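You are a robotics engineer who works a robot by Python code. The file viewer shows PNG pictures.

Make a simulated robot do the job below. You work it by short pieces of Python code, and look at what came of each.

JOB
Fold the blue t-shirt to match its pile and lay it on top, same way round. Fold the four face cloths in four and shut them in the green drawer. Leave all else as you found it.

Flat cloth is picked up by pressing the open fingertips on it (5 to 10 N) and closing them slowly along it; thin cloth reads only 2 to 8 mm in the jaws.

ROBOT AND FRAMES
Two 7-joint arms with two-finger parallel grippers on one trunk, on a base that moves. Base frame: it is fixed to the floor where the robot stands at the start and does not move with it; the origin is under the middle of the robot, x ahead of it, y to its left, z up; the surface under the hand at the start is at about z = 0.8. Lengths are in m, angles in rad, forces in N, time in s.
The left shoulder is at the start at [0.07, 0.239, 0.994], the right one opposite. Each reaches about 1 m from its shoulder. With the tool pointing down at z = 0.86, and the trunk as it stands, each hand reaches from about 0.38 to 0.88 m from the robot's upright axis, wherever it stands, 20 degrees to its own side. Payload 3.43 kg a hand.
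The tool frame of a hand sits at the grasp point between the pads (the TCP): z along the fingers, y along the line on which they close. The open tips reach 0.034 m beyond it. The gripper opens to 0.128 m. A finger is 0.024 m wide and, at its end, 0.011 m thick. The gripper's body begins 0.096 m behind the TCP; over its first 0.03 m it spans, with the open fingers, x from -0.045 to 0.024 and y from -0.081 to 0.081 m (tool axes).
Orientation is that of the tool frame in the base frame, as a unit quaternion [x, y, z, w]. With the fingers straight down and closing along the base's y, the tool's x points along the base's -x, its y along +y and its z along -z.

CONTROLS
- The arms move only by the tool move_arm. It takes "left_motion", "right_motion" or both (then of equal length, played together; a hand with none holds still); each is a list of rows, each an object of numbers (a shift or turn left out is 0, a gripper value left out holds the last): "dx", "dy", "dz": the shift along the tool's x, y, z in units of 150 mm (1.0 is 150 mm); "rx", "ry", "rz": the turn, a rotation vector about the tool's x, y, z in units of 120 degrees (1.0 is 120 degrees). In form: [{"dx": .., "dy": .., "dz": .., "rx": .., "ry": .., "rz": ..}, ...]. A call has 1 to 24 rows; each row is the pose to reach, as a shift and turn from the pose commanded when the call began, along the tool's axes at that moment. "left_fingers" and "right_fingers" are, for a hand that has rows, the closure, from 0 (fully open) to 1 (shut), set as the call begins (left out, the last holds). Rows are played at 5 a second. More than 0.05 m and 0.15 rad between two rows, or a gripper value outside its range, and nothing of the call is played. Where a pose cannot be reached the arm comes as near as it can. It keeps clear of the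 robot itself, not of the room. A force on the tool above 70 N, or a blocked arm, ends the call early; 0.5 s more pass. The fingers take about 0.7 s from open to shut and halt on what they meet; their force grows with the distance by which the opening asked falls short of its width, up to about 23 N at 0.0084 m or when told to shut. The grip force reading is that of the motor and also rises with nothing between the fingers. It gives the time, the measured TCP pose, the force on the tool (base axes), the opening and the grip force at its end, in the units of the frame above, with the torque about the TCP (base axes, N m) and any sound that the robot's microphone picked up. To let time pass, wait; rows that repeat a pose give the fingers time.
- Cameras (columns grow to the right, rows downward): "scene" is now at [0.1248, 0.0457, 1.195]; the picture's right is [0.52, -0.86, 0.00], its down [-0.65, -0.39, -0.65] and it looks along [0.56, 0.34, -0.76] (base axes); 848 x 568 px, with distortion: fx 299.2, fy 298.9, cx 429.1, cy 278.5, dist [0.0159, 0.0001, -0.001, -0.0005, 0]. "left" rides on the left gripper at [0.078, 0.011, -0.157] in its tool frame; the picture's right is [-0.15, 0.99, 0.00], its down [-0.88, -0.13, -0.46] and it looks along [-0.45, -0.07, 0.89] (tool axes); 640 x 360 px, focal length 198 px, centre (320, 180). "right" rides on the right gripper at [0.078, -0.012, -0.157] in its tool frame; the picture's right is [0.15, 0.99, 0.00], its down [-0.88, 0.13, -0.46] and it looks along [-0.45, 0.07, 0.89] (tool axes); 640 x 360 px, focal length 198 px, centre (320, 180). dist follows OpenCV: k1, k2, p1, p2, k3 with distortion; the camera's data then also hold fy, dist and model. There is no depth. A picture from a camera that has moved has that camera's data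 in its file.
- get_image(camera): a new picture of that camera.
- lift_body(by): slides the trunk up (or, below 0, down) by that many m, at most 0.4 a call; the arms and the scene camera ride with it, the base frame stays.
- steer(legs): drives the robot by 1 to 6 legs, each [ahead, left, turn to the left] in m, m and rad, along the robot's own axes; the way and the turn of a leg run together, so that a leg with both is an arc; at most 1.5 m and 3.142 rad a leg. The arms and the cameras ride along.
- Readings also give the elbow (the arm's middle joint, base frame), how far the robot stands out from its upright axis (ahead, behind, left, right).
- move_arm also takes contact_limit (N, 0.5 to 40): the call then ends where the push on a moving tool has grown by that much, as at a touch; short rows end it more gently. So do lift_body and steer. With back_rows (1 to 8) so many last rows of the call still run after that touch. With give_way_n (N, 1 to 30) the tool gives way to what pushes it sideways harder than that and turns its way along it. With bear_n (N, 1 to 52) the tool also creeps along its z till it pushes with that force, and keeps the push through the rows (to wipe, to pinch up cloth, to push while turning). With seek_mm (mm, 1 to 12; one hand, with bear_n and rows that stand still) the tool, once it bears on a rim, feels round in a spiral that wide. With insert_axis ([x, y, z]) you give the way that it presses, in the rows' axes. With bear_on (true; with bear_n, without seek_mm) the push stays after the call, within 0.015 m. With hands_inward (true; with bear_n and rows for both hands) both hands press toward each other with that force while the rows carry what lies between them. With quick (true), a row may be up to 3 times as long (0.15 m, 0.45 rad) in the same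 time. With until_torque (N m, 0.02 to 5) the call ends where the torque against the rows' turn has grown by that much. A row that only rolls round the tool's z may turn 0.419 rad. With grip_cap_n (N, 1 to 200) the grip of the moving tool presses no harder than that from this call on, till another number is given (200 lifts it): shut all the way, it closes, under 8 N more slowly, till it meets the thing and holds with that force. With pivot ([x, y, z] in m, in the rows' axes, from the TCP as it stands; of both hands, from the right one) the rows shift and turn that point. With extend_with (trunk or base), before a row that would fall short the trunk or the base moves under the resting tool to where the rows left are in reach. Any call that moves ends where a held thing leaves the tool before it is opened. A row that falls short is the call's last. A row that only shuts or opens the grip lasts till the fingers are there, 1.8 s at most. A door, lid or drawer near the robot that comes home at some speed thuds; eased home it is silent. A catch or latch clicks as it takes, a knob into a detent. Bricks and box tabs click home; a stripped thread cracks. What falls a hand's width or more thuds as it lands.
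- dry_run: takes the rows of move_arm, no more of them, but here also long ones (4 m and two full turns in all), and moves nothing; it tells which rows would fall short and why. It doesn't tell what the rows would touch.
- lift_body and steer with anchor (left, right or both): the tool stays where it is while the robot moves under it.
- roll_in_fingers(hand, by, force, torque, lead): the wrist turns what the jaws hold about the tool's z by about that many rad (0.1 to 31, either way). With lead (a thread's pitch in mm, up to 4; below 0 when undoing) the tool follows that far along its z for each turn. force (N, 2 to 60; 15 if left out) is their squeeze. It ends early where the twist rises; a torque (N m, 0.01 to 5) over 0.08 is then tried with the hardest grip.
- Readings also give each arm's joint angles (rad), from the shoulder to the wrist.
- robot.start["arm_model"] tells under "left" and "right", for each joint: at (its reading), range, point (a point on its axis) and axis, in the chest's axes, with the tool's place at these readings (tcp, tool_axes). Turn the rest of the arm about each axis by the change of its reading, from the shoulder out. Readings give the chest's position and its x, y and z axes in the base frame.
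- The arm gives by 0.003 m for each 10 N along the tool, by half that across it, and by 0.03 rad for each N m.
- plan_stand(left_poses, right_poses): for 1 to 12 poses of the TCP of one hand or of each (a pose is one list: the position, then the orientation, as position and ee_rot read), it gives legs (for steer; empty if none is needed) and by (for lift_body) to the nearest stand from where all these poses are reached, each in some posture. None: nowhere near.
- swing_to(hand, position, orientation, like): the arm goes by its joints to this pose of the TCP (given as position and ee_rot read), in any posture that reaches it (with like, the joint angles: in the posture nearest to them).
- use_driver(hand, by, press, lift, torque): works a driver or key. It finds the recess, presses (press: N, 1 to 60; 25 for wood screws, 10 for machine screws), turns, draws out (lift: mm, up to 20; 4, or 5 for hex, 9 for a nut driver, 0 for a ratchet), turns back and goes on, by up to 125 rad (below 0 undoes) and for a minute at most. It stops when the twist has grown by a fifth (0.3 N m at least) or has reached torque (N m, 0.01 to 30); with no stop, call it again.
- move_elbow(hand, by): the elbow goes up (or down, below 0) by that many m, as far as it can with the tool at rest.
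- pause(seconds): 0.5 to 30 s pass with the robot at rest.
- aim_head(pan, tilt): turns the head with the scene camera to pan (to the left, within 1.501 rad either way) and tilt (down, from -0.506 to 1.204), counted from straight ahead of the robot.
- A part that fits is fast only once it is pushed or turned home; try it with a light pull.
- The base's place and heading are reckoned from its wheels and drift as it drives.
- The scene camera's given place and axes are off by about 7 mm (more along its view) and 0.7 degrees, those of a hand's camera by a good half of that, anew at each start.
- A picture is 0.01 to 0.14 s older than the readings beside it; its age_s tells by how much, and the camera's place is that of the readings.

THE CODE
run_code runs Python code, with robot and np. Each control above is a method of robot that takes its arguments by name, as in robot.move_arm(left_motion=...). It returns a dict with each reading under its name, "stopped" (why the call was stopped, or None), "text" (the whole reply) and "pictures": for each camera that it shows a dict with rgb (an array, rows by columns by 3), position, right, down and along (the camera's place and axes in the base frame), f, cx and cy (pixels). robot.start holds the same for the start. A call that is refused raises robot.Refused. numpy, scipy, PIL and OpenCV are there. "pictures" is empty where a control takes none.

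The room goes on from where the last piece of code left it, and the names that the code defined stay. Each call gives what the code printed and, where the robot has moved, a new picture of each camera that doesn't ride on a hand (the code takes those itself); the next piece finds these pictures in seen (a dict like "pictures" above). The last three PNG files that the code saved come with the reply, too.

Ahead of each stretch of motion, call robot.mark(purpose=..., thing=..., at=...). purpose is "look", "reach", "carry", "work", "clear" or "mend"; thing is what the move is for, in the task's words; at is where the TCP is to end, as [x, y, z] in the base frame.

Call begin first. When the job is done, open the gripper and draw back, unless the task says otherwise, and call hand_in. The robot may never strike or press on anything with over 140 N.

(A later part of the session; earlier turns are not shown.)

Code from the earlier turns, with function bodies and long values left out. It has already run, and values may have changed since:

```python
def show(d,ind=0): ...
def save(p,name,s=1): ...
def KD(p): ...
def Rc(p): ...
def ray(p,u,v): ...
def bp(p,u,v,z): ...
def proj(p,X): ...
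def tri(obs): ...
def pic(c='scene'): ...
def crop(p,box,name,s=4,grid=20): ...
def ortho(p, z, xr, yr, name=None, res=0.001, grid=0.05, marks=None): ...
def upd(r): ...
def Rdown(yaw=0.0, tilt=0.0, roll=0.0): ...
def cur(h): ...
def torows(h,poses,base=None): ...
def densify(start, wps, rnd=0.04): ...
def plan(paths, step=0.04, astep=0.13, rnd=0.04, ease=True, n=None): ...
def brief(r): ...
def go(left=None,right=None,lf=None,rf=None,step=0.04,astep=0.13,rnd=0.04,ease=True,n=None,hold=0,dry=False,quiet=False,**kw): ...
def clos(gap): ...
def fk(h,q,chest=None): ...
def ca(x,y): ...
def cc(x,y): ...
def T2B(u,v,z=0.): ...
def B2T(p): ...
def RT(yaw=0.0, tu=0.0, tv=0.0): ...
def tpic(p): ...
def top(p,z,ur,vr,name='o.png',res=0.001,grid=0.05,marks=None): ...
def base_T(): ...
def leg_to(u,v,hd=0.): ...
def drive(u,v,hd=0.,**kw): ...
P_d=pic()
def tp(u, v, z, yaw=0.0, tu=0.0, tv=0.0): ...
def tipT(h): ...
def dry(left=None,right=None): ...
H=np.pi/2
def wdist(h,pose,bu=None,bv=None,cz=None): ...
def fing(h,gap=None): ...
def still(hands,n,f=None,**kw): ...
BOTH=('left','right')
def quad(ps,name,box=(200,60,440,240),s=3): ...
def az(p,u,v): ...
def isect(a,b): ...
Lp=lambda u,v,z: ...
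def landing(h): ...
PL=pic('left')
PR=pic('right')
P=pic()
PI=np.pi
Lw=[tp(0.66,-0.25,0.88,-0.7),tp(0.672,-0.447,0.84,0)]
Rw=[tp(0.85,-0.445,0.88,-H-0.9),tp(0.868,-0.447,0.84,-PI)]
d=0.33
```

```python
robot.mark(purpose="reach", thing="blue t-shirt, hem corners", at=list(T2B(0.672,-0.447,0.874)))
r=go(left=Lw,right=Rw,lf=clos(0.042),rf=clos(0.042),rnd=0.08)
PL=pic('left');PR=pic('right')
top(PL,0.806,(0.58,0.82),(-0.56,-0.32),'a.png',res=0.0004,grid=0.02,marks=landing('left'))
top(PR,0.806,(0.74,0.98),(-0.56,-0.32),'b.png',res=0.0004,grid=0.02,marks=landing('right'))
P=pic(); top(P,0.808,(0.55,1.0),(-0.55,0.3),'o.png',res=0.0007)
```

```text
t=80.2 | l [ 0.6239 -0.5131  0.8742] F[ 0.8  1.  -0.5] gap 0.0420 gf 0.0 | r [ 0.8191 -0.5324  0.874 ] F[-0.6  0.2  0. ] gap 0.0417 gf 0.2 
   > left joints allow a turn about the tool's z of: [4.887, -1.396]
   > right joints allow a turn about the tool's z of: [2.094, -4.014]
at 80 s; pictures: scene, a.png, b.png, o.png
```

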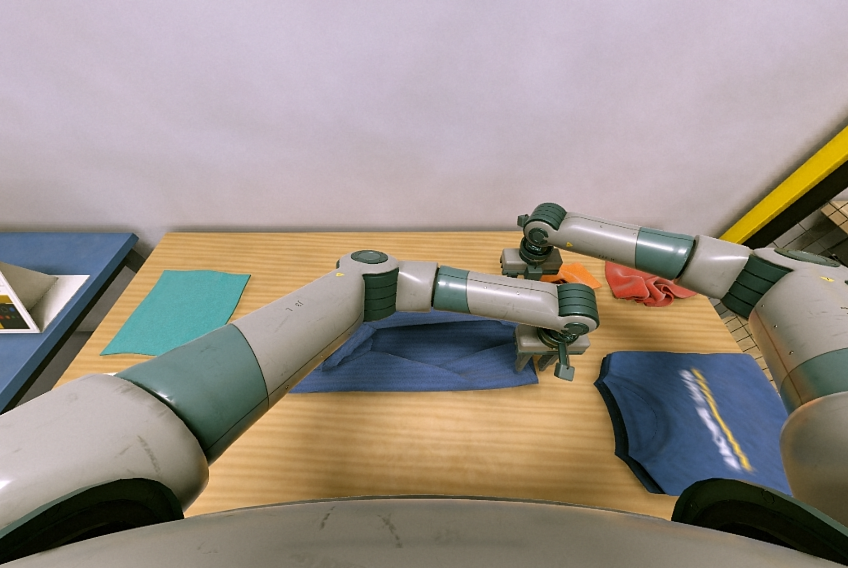

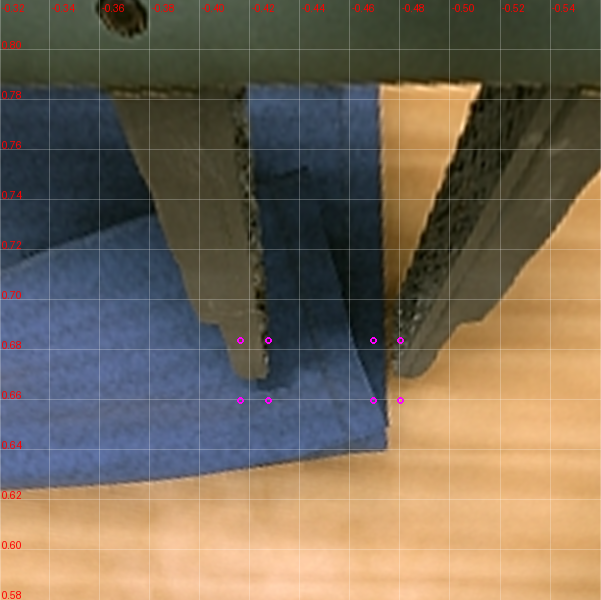

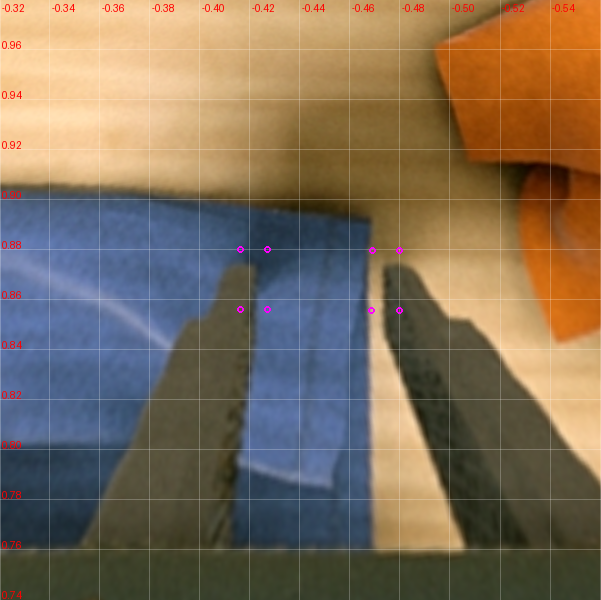

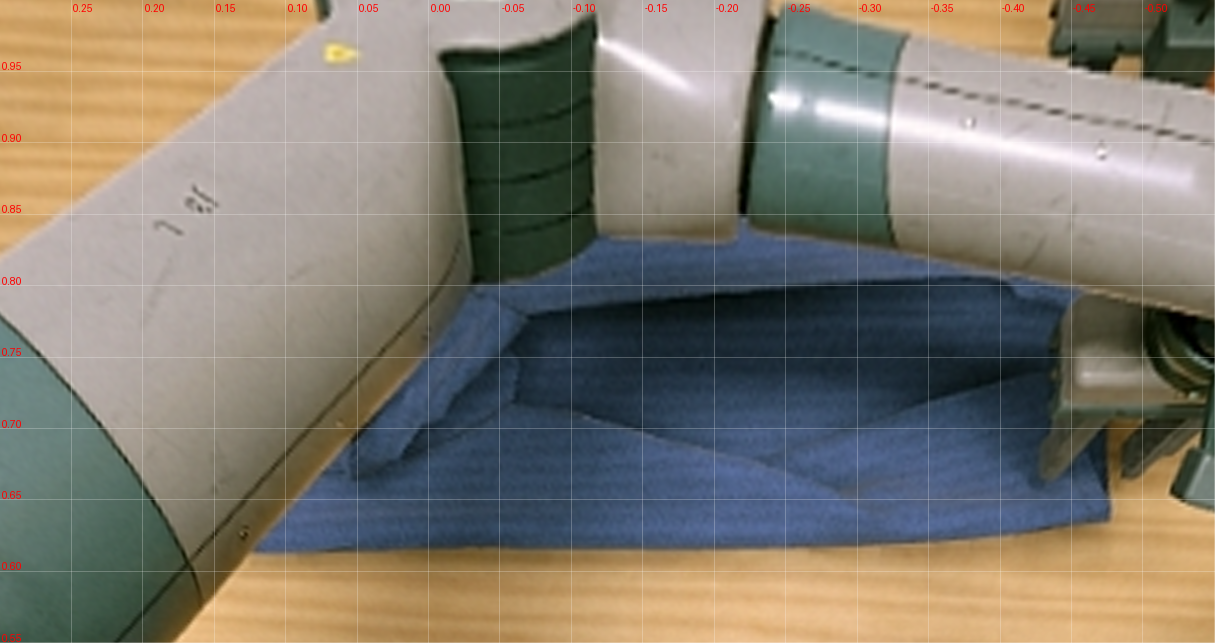

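```python
robot.mark(purpose="work", thing="blue t-shirt, pinch the hem corners", at=list(T2B(0.672,-0.443,0.838)))
r=go(left=[tp(0.672,-0.442,0.811,0)],right=[tp(0.865,-0.436,0.811,-PI)],step=0.015)
r=still(BOTH,4,bear_n=8)
r=still(BOTH,5,f=1.0,bear_n=8,grip_cap_n=7)
print(tipT('left'),tipT('right'))
PL=pic('left');PR=pic('right'); quad([PL,PR],'a.png')
P=pic(); top(P,0.808,(0.55,1.0),(-0.55,0.3),'o.png',res=0.0007)
```

```text
t=81.6 | l [ 0.6245 -0.5068  0.845 ] F[ 0.6 -0.9  0.1] gap 0.0420 gf 0.1 | r [ 0.8172 -0.5207  0.845 ] F[-0.7 -0.1  0.4] gap 0.0417 gf 0.0 
   > left joints allow a turn about the tool's z of: [4.887, -1.396]
   > right joints allow a turn about the tool's z of: [2.443, -4.189]
t=82.6 | l [ 0.6241 -0.5072  0.839 ] F[0.6 0.9 8.5] gap 0.0420 gf 0.0 | r [ 0.8171 -0.5199  0.8392] F[-0.5 -0.5  5. ] gap 0.0414 gf 0.1 
   > left joints allow a turn about the tool's z of: [4.887, -1.396]
   > right joints allow a turn about the tool's z of: [2.443, -4.189]
t=87.4 | l [ 0.6236 -0.5069  0.8387] F[1.2 1.1 7.1] gap 0.0030 gf 8.2 | r [ 0.8181 -0.5199  0.8389] F[-1.3  1.1  7.6] gap 0.0054 gf 7.2 
   > left joints allow a turn about the tool's z of: [4.887, -1.396]
   > right joints allow a turn about the tool's z of: [2.443, -4.189]
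[ 0.6714 -0.442   0.8047] [ 0.8661 -0.4356  0.8049]
at 87 s; pictures: scene, a.png, o.png
```

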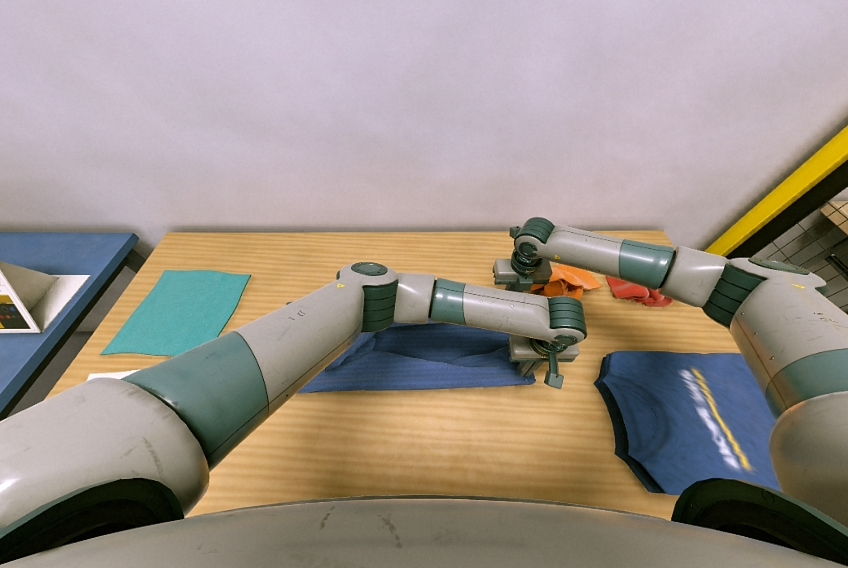

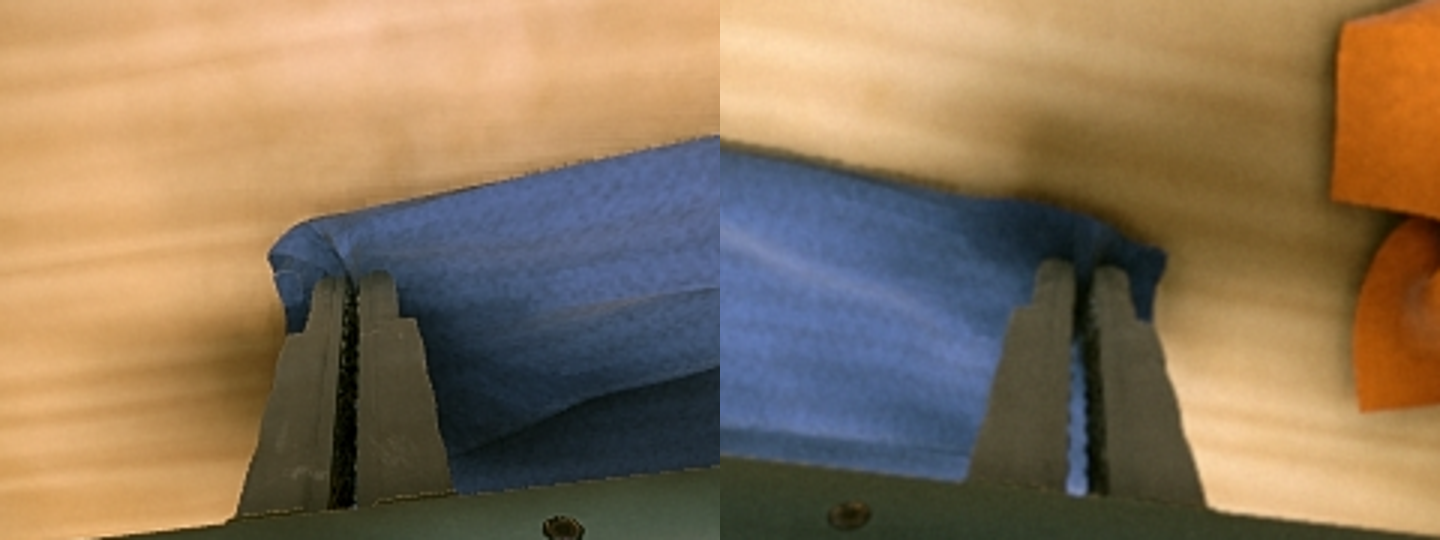

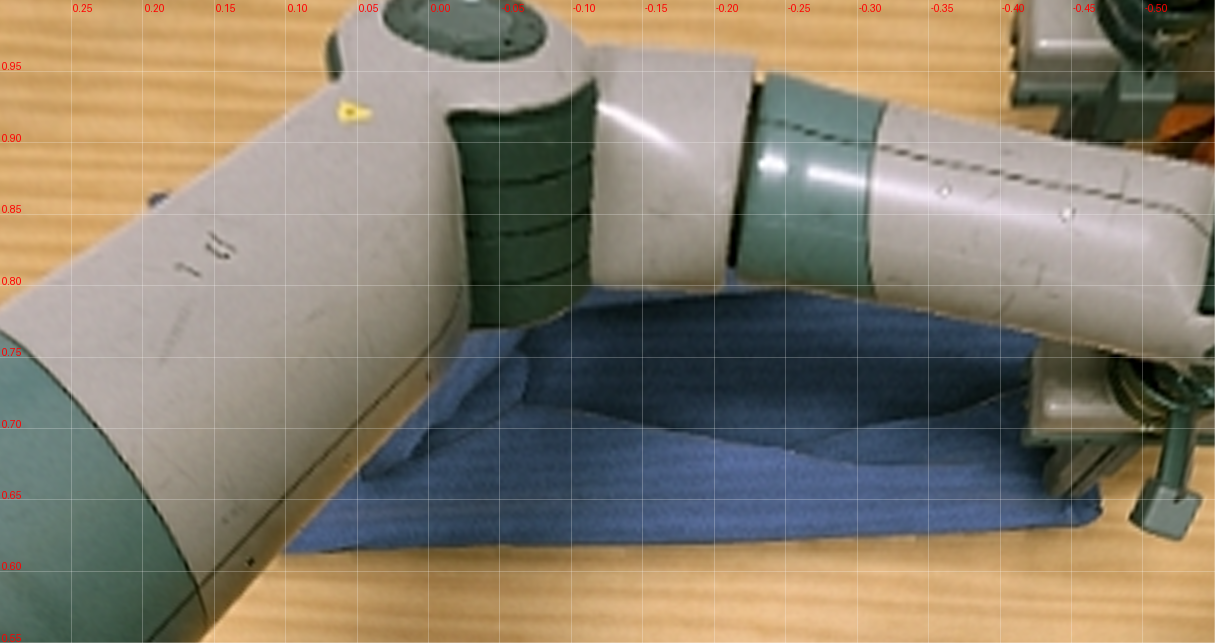

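```python
robot.mark(purpose="work", thing="blue t-shirt, fold the hem to the shoulders", at=list(T2B(0.672,0.168,0.86)))
r=go(left=[tp(0.670,-0.41,0.875,0)],right=[tp(0.868,-0.404,0.875,-PI)],step=0.02,lf=1,rf=1,grip_cap_n=200)
PL=pic('left');PR=pic('right'); save(PL,'a.png',2); save(PR,'b.png',2)
P=pic(); crop(P,(440,260,620,410),'c.png',6,grid=0)
```

```text
t=88.9 | l [ 0.6266 -0.475   0.9065] F[ 0.1 -0.2 -0.1] gap 0.0027 gf 22.7 | r [ 0.8228 -0.4891  0.9057] F[-0.8  0.1 -0.2] gap 0.0042 gf 22.9 
   > left joints allow a turn about the tool's z of: [4.887, -1.571]
   > right joints allow a turn about the tool's z of: [2.269, -4.189]
at 89 s; pictures: scene, a.png, b.png, c.png
```

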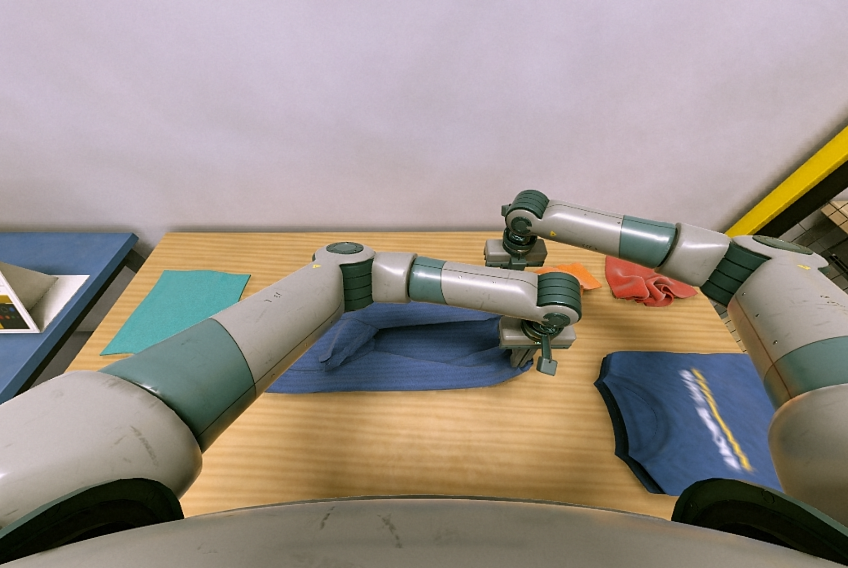

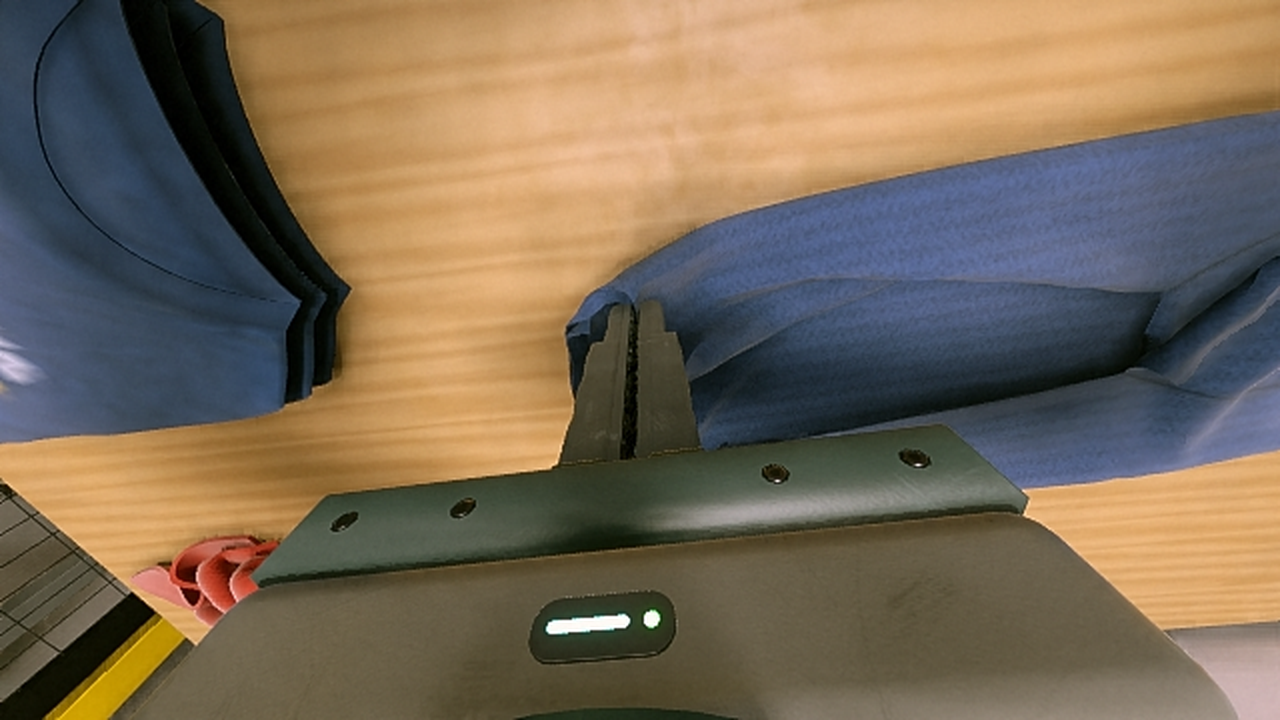

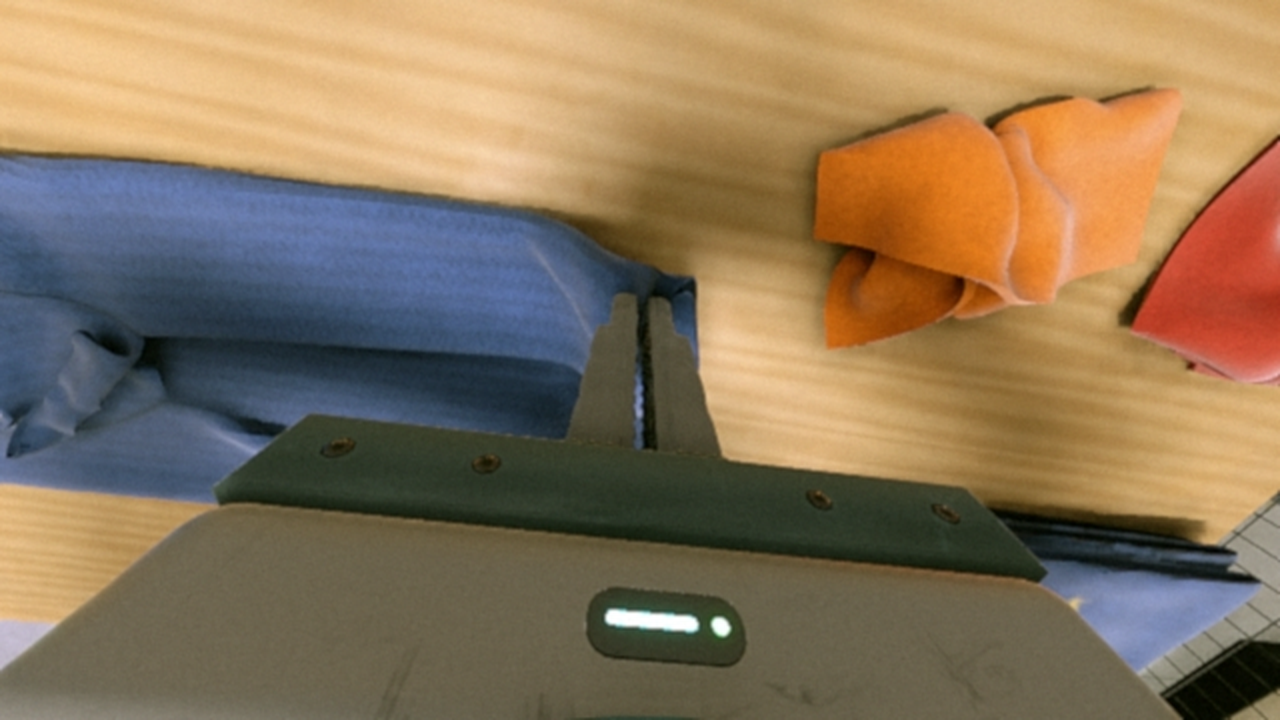

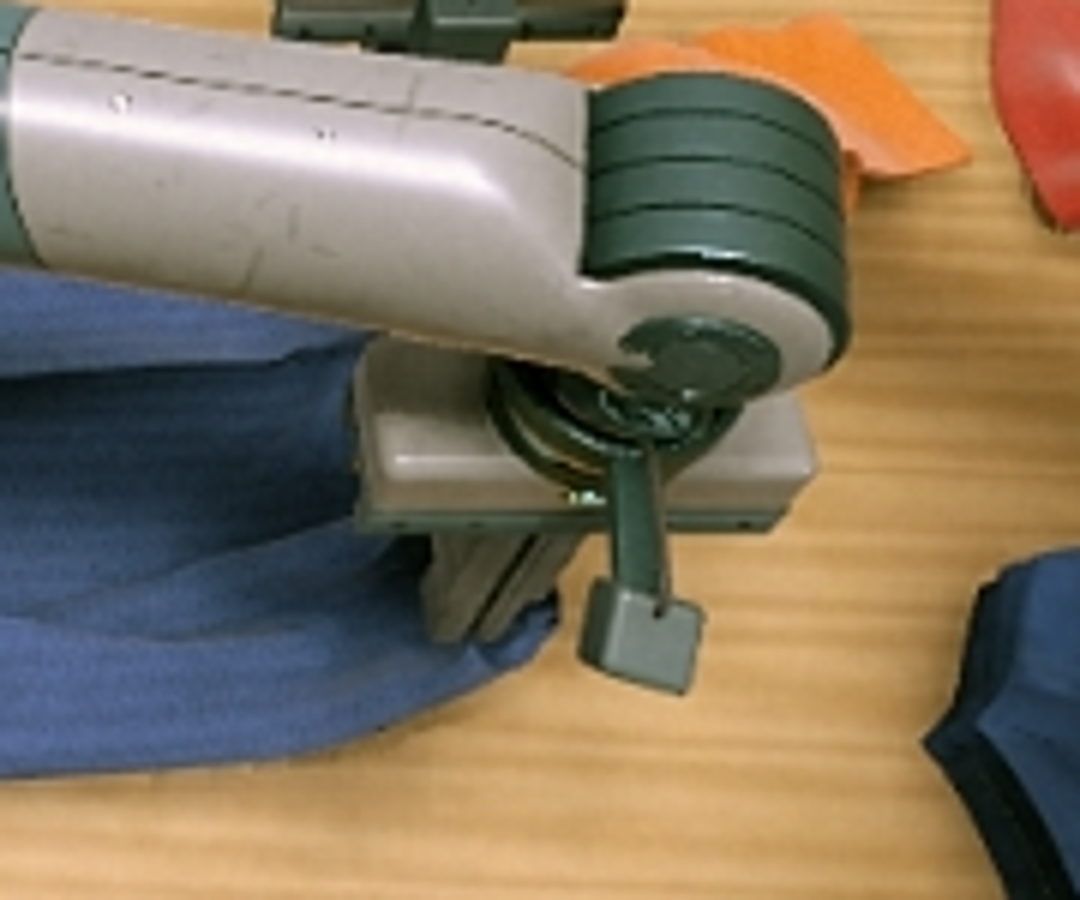

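```python
Lw=[tp(0.645,-0.365,0.95,0),tp(0.637,-0.285,1.03,0)]; Rw=[tp(0.884,-0.362,0.95,-PI),tp(0.888,-0.283,1.03,-PI)]
r=go(left=Lw,right=Rw,step=0.025)
PL=pic('left');PR=pic('right'); save(PL,'a.png',2); save(PR,'b.png',2)
```

```text
t=91.9 | l [ 0.6049 -0.3469  1.0636] F[ 0.8 -0.1 -0.3] gap 0.0027 gf 22.9 | r [ 0.8552 -0.3699  1.0637] F[-1.5 -0.2 -0.4] gap 0.0042 gf 22.7 
   > left joints allow a turn about the tool's z of: [5.061, -0.873]
   > right joints allow a turn about the tool's z of: [1.745, -4.189]
at 92 s; pictures: scene, a.png, b.png
```

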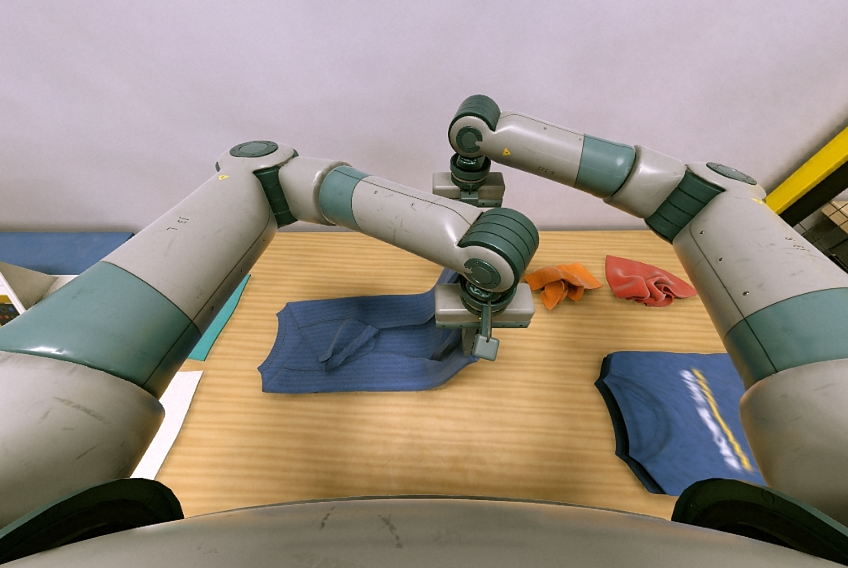

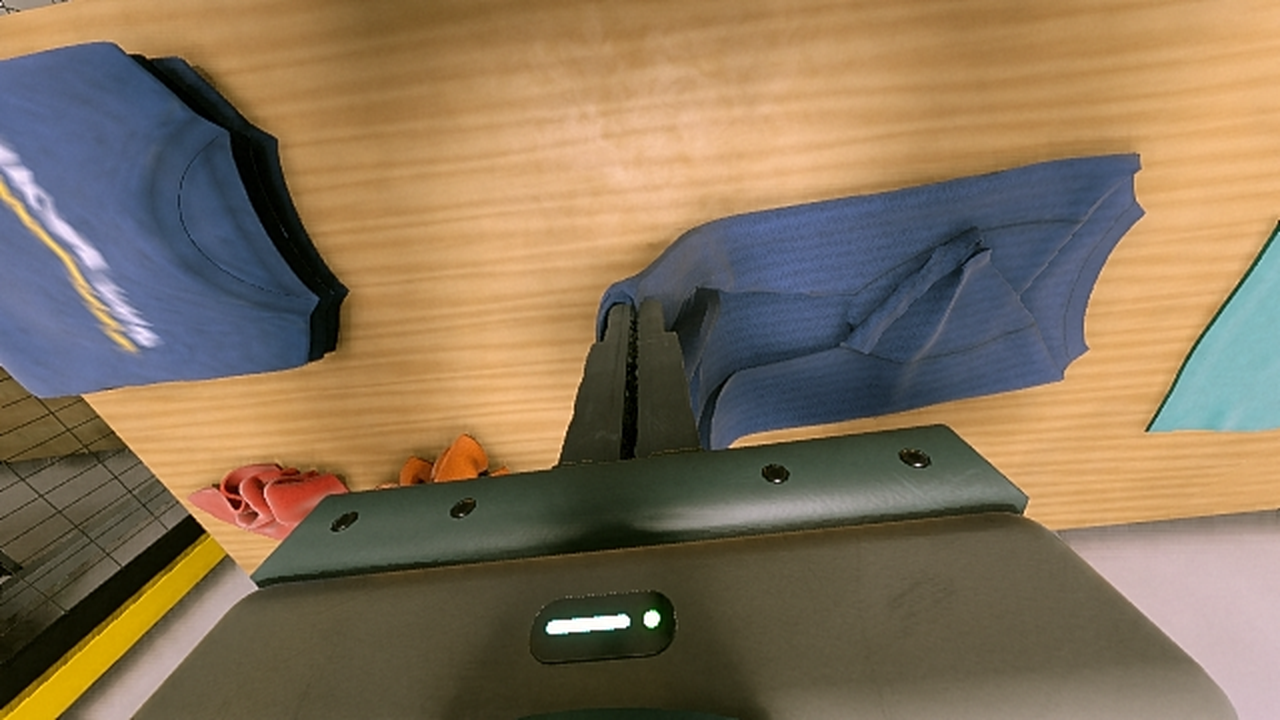

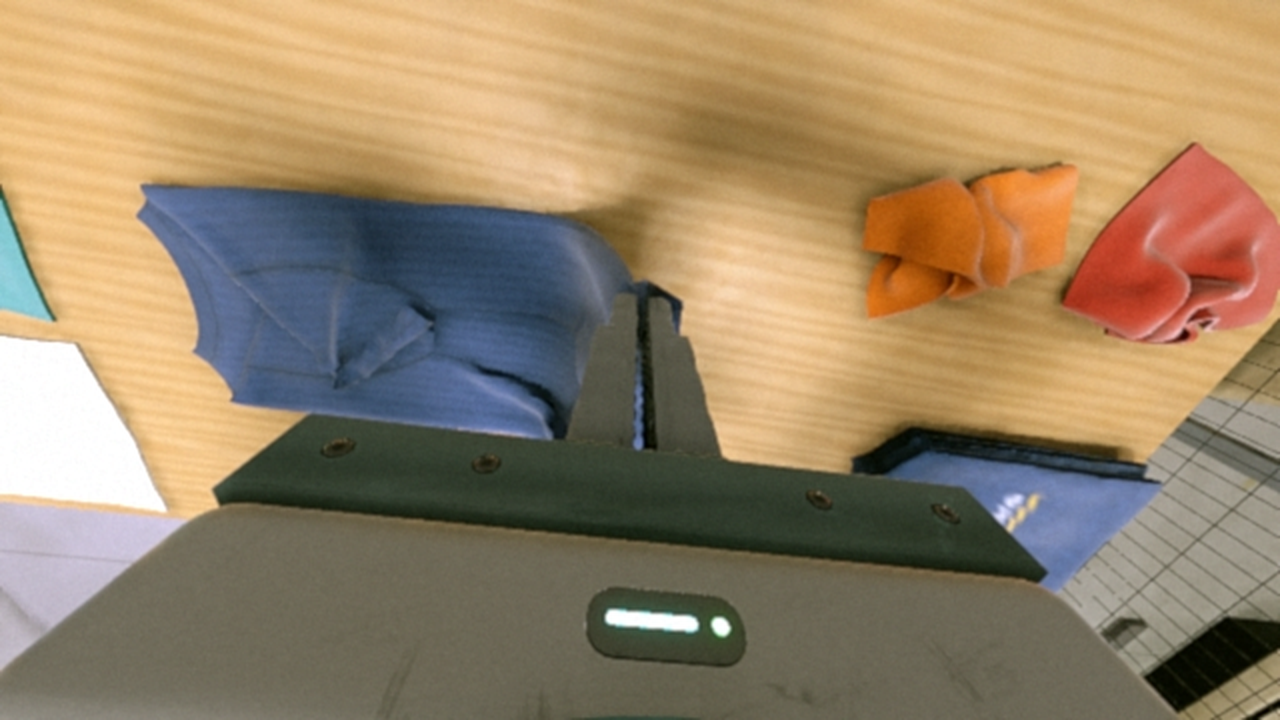

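```python
u0,v0,_=base_T()
drive(u0,v0+0.29)
print(tipT('left'),tipT('right'))
PL=pic('left');PR=pic('right'); save(PL,'a.png',2); save(PR,'b.png',2)
P=pic(); top(P,0.808,(0.55,1.0),(-0.35,0.35),'o.png',res=0.0007)
```

```text
t=94.4 | l [ 0.632  -0.0546  1.0638] F[ 1.2 -0.1 -0.5] gap 0.0027 gf 22.9 | r [ 0.8816 -0.0798  1.0639] F[-1.5 -0.4 -0.1] gap 0.0042 gf 23.0 
base [ 0.2834  0.0826 -0.007 ]
[0.6343 0.0088 1.0298] [0.8851 0.0086 1.0299]
at 95 s; pictures: scene, a.png, b.png, o.png
```

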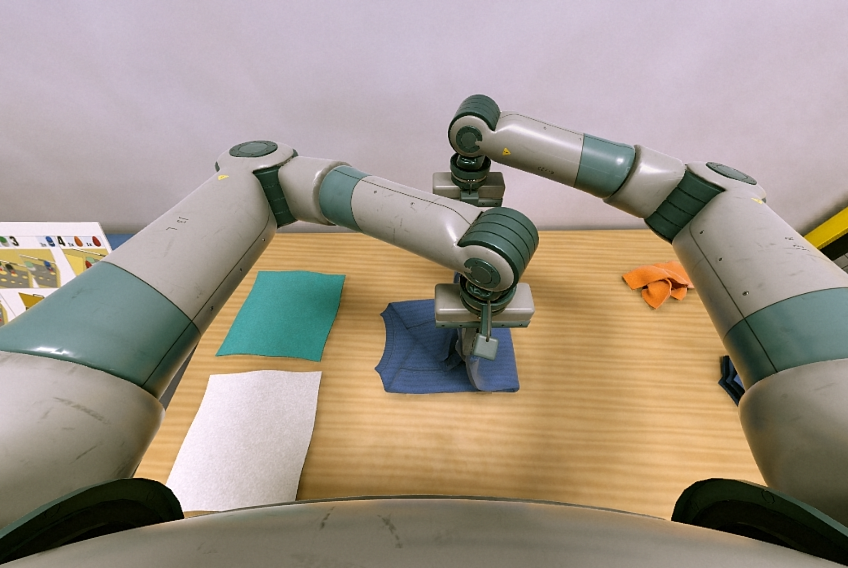

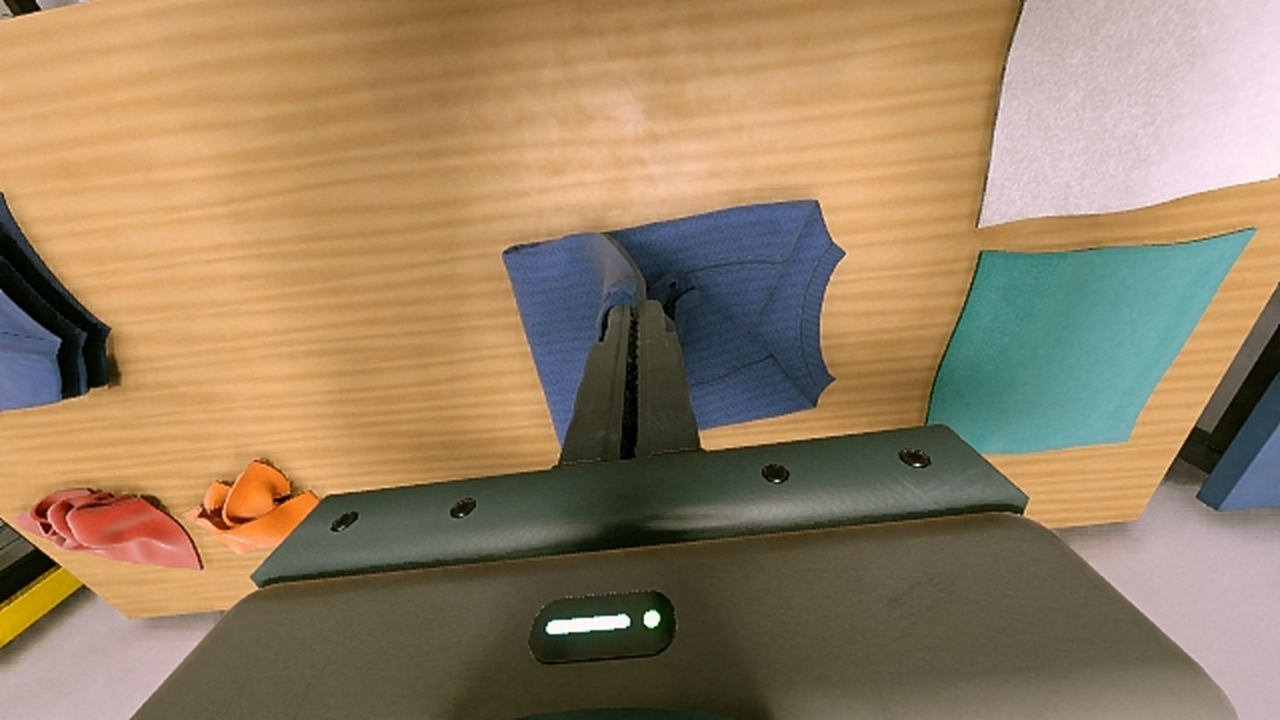

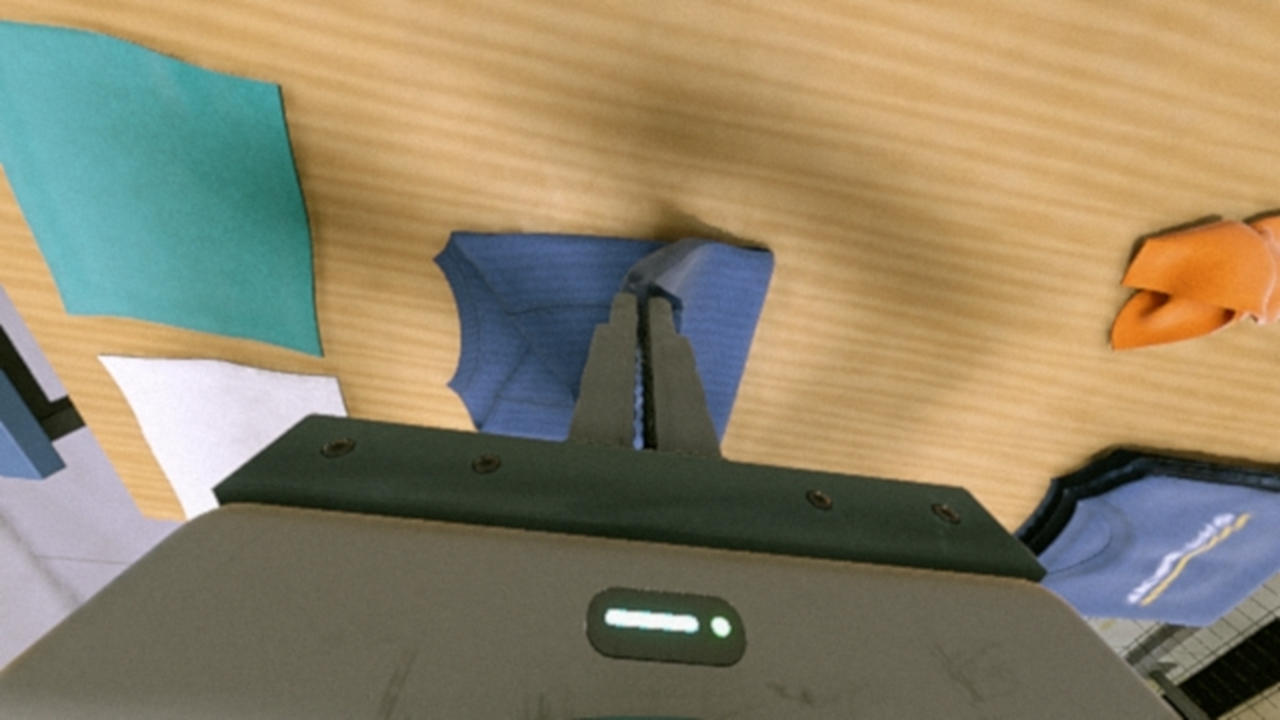

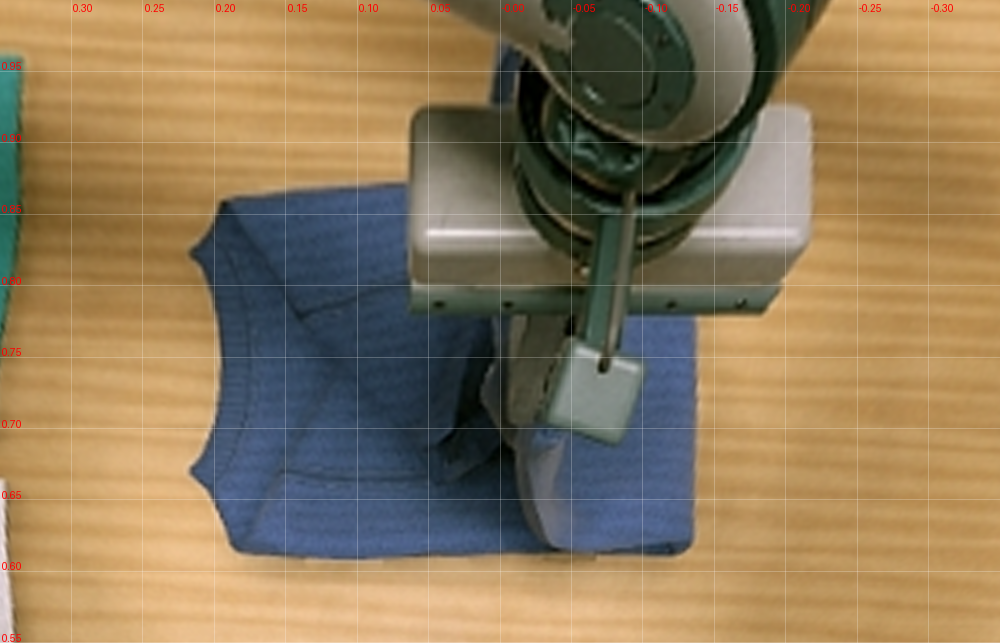

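```python
Lw=[tp(0.631,0.085,0.935,0,0,-0.25),tp(0.629,0.148,0.835,0,0,-0.45)]; Rw=[tp(0.882,0.085,0.935,-PI,0,-0.25),tp(0.880,0.148,0.835,-PI,0,-0.45)]
r=go(left=Lw,right=Rw,step=0.025,dry=True)
if 'every row' in r['text']:
    r=go(left=Lw,right=Rw,step=0.025)
    PL=pic('left');PR=pic('right'); save(PL,'a.png',2); save(PR,'b.png',2)
    P=pic(); top(P,0.815,(0.55,1.0),(-0.35,0.35),'o.png',res=0.0007)
```

```text
dry 12 rows: every row is in reach
t=98.3 | l [0.6423 0.1004 0.8657] F[ 0.1 -0.2 -0.9] gap 0.0027 gf 22.4 | r [0.8919 0.0744 0.8658] F[-0.3 -0.6 -0.2] gap 0.0042 gf 22.6 
   > left joints allow a turn about the tool's z of: [5.411, -2.618]
   > right joints allow a turn about the tool's z of: [1.92, -4.189]
at 98 s; pictures: scene, a.png, b.png, o.png
```

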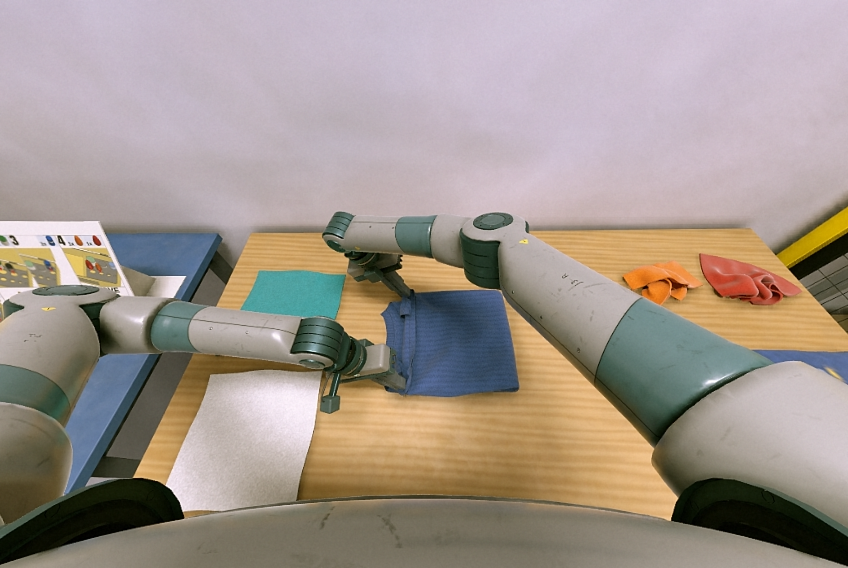

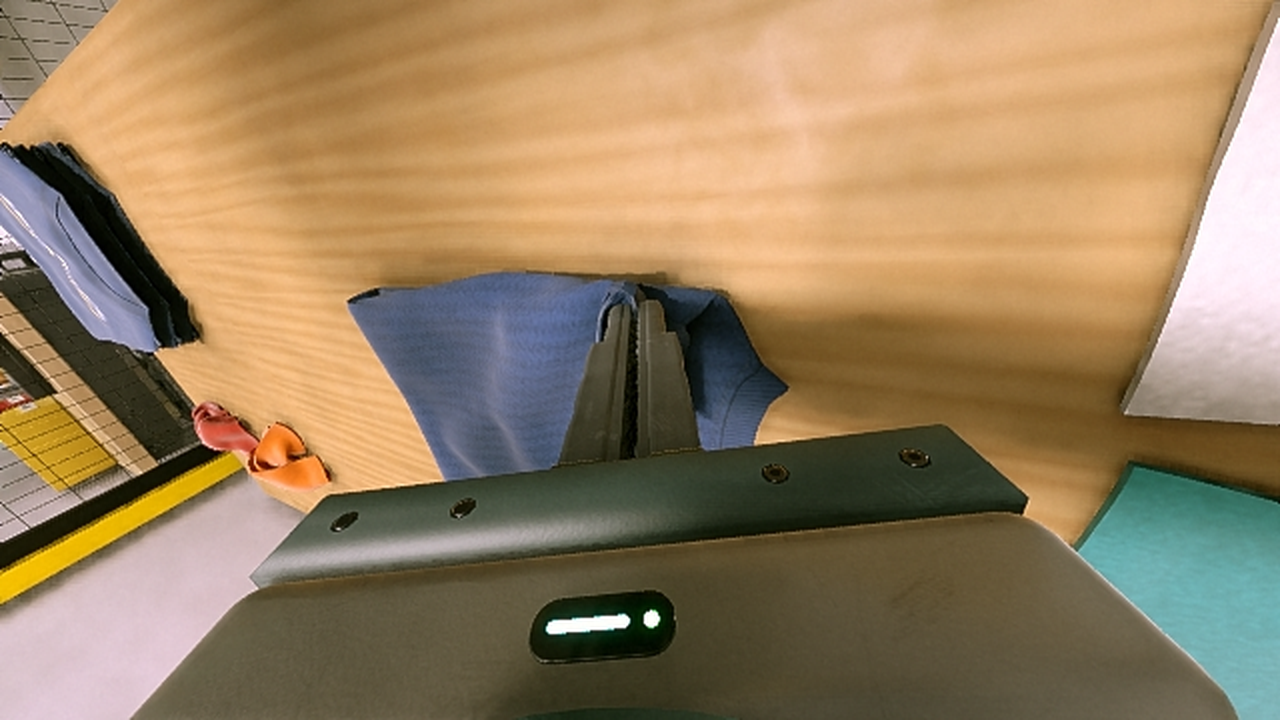

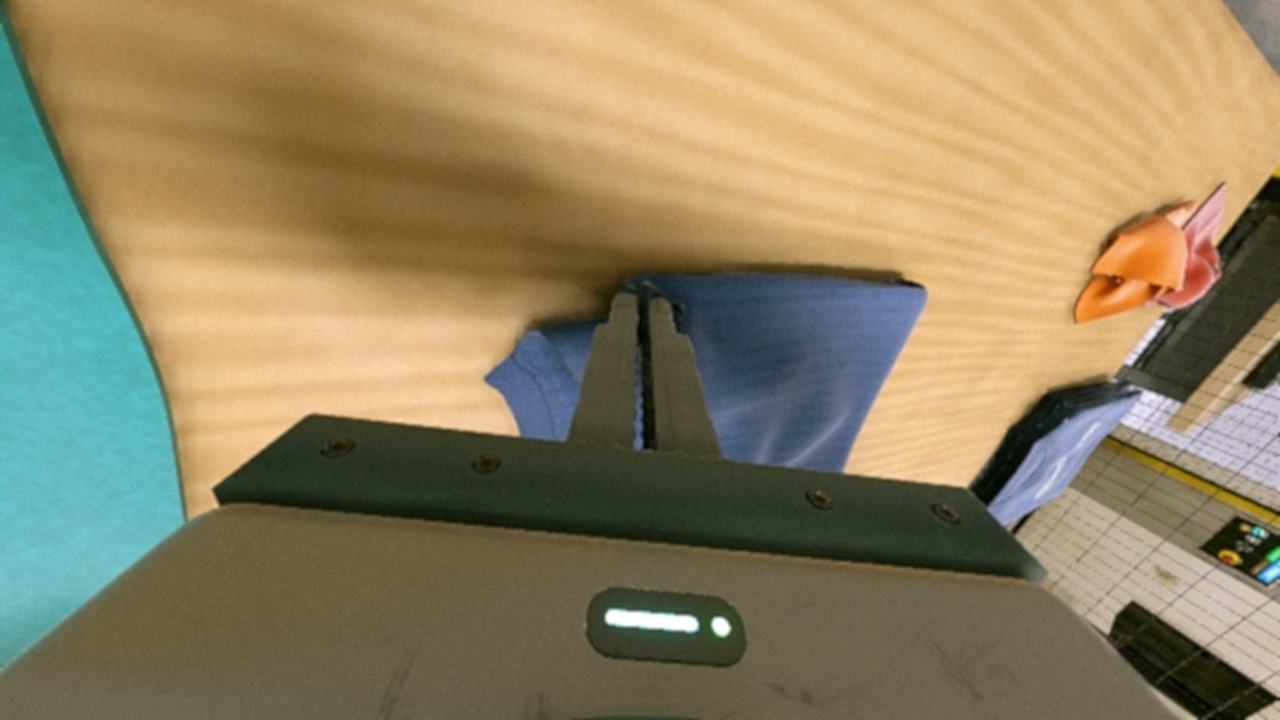

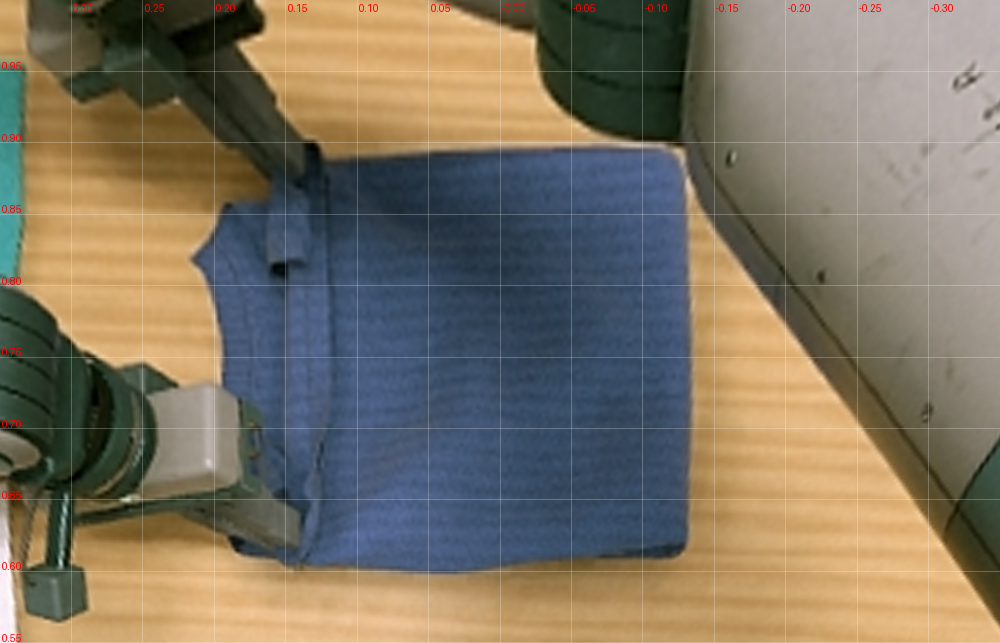

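```python
robot.mark(purpose="clear", thing="blue t-shirt, hem corners", at=list(T2B(0.66,0.14,0.885)))
Lw=[tp(0.629,0.148,0.842,0,0,-0.3),tp(0.635,0.145,0.862,0,0,-0.05)]; Rw=[tp(0.880,0.148,0.842,-PI,0,-0.3),tp(0.874,0.145,0.862,-PI,0,-0.05)]
r=go(left=Lw,right=Rw,step=0.012,lf=clos(0.075),rf=clos(0.075))
PL=pic('left');PR=pic('right'); save(PL,'a.png',2); save(PR,'b.png',2)
P=pic(); top(P,0.818,(0.55,1.0),(-0.25,0.35),'o.png',res=0.0005)
```

```text
t=100.7 | l [0.6454 0.0804 0.8958] F[0.  0.5 0.1] gap 0.0750 gf 0.0 | r [0.8845 0.0584 0.8965] F[-0.4  0.4 -0.1] gap 0.0750 gf 0.1 
   > left joints allow a turn about the tool's z of: [5.411, -1.571]
   > right joints allow a turn about the tool's z of: [2.094, -4.363]
at 101 s; pictures: scene, a.png, b.png, o.png
```

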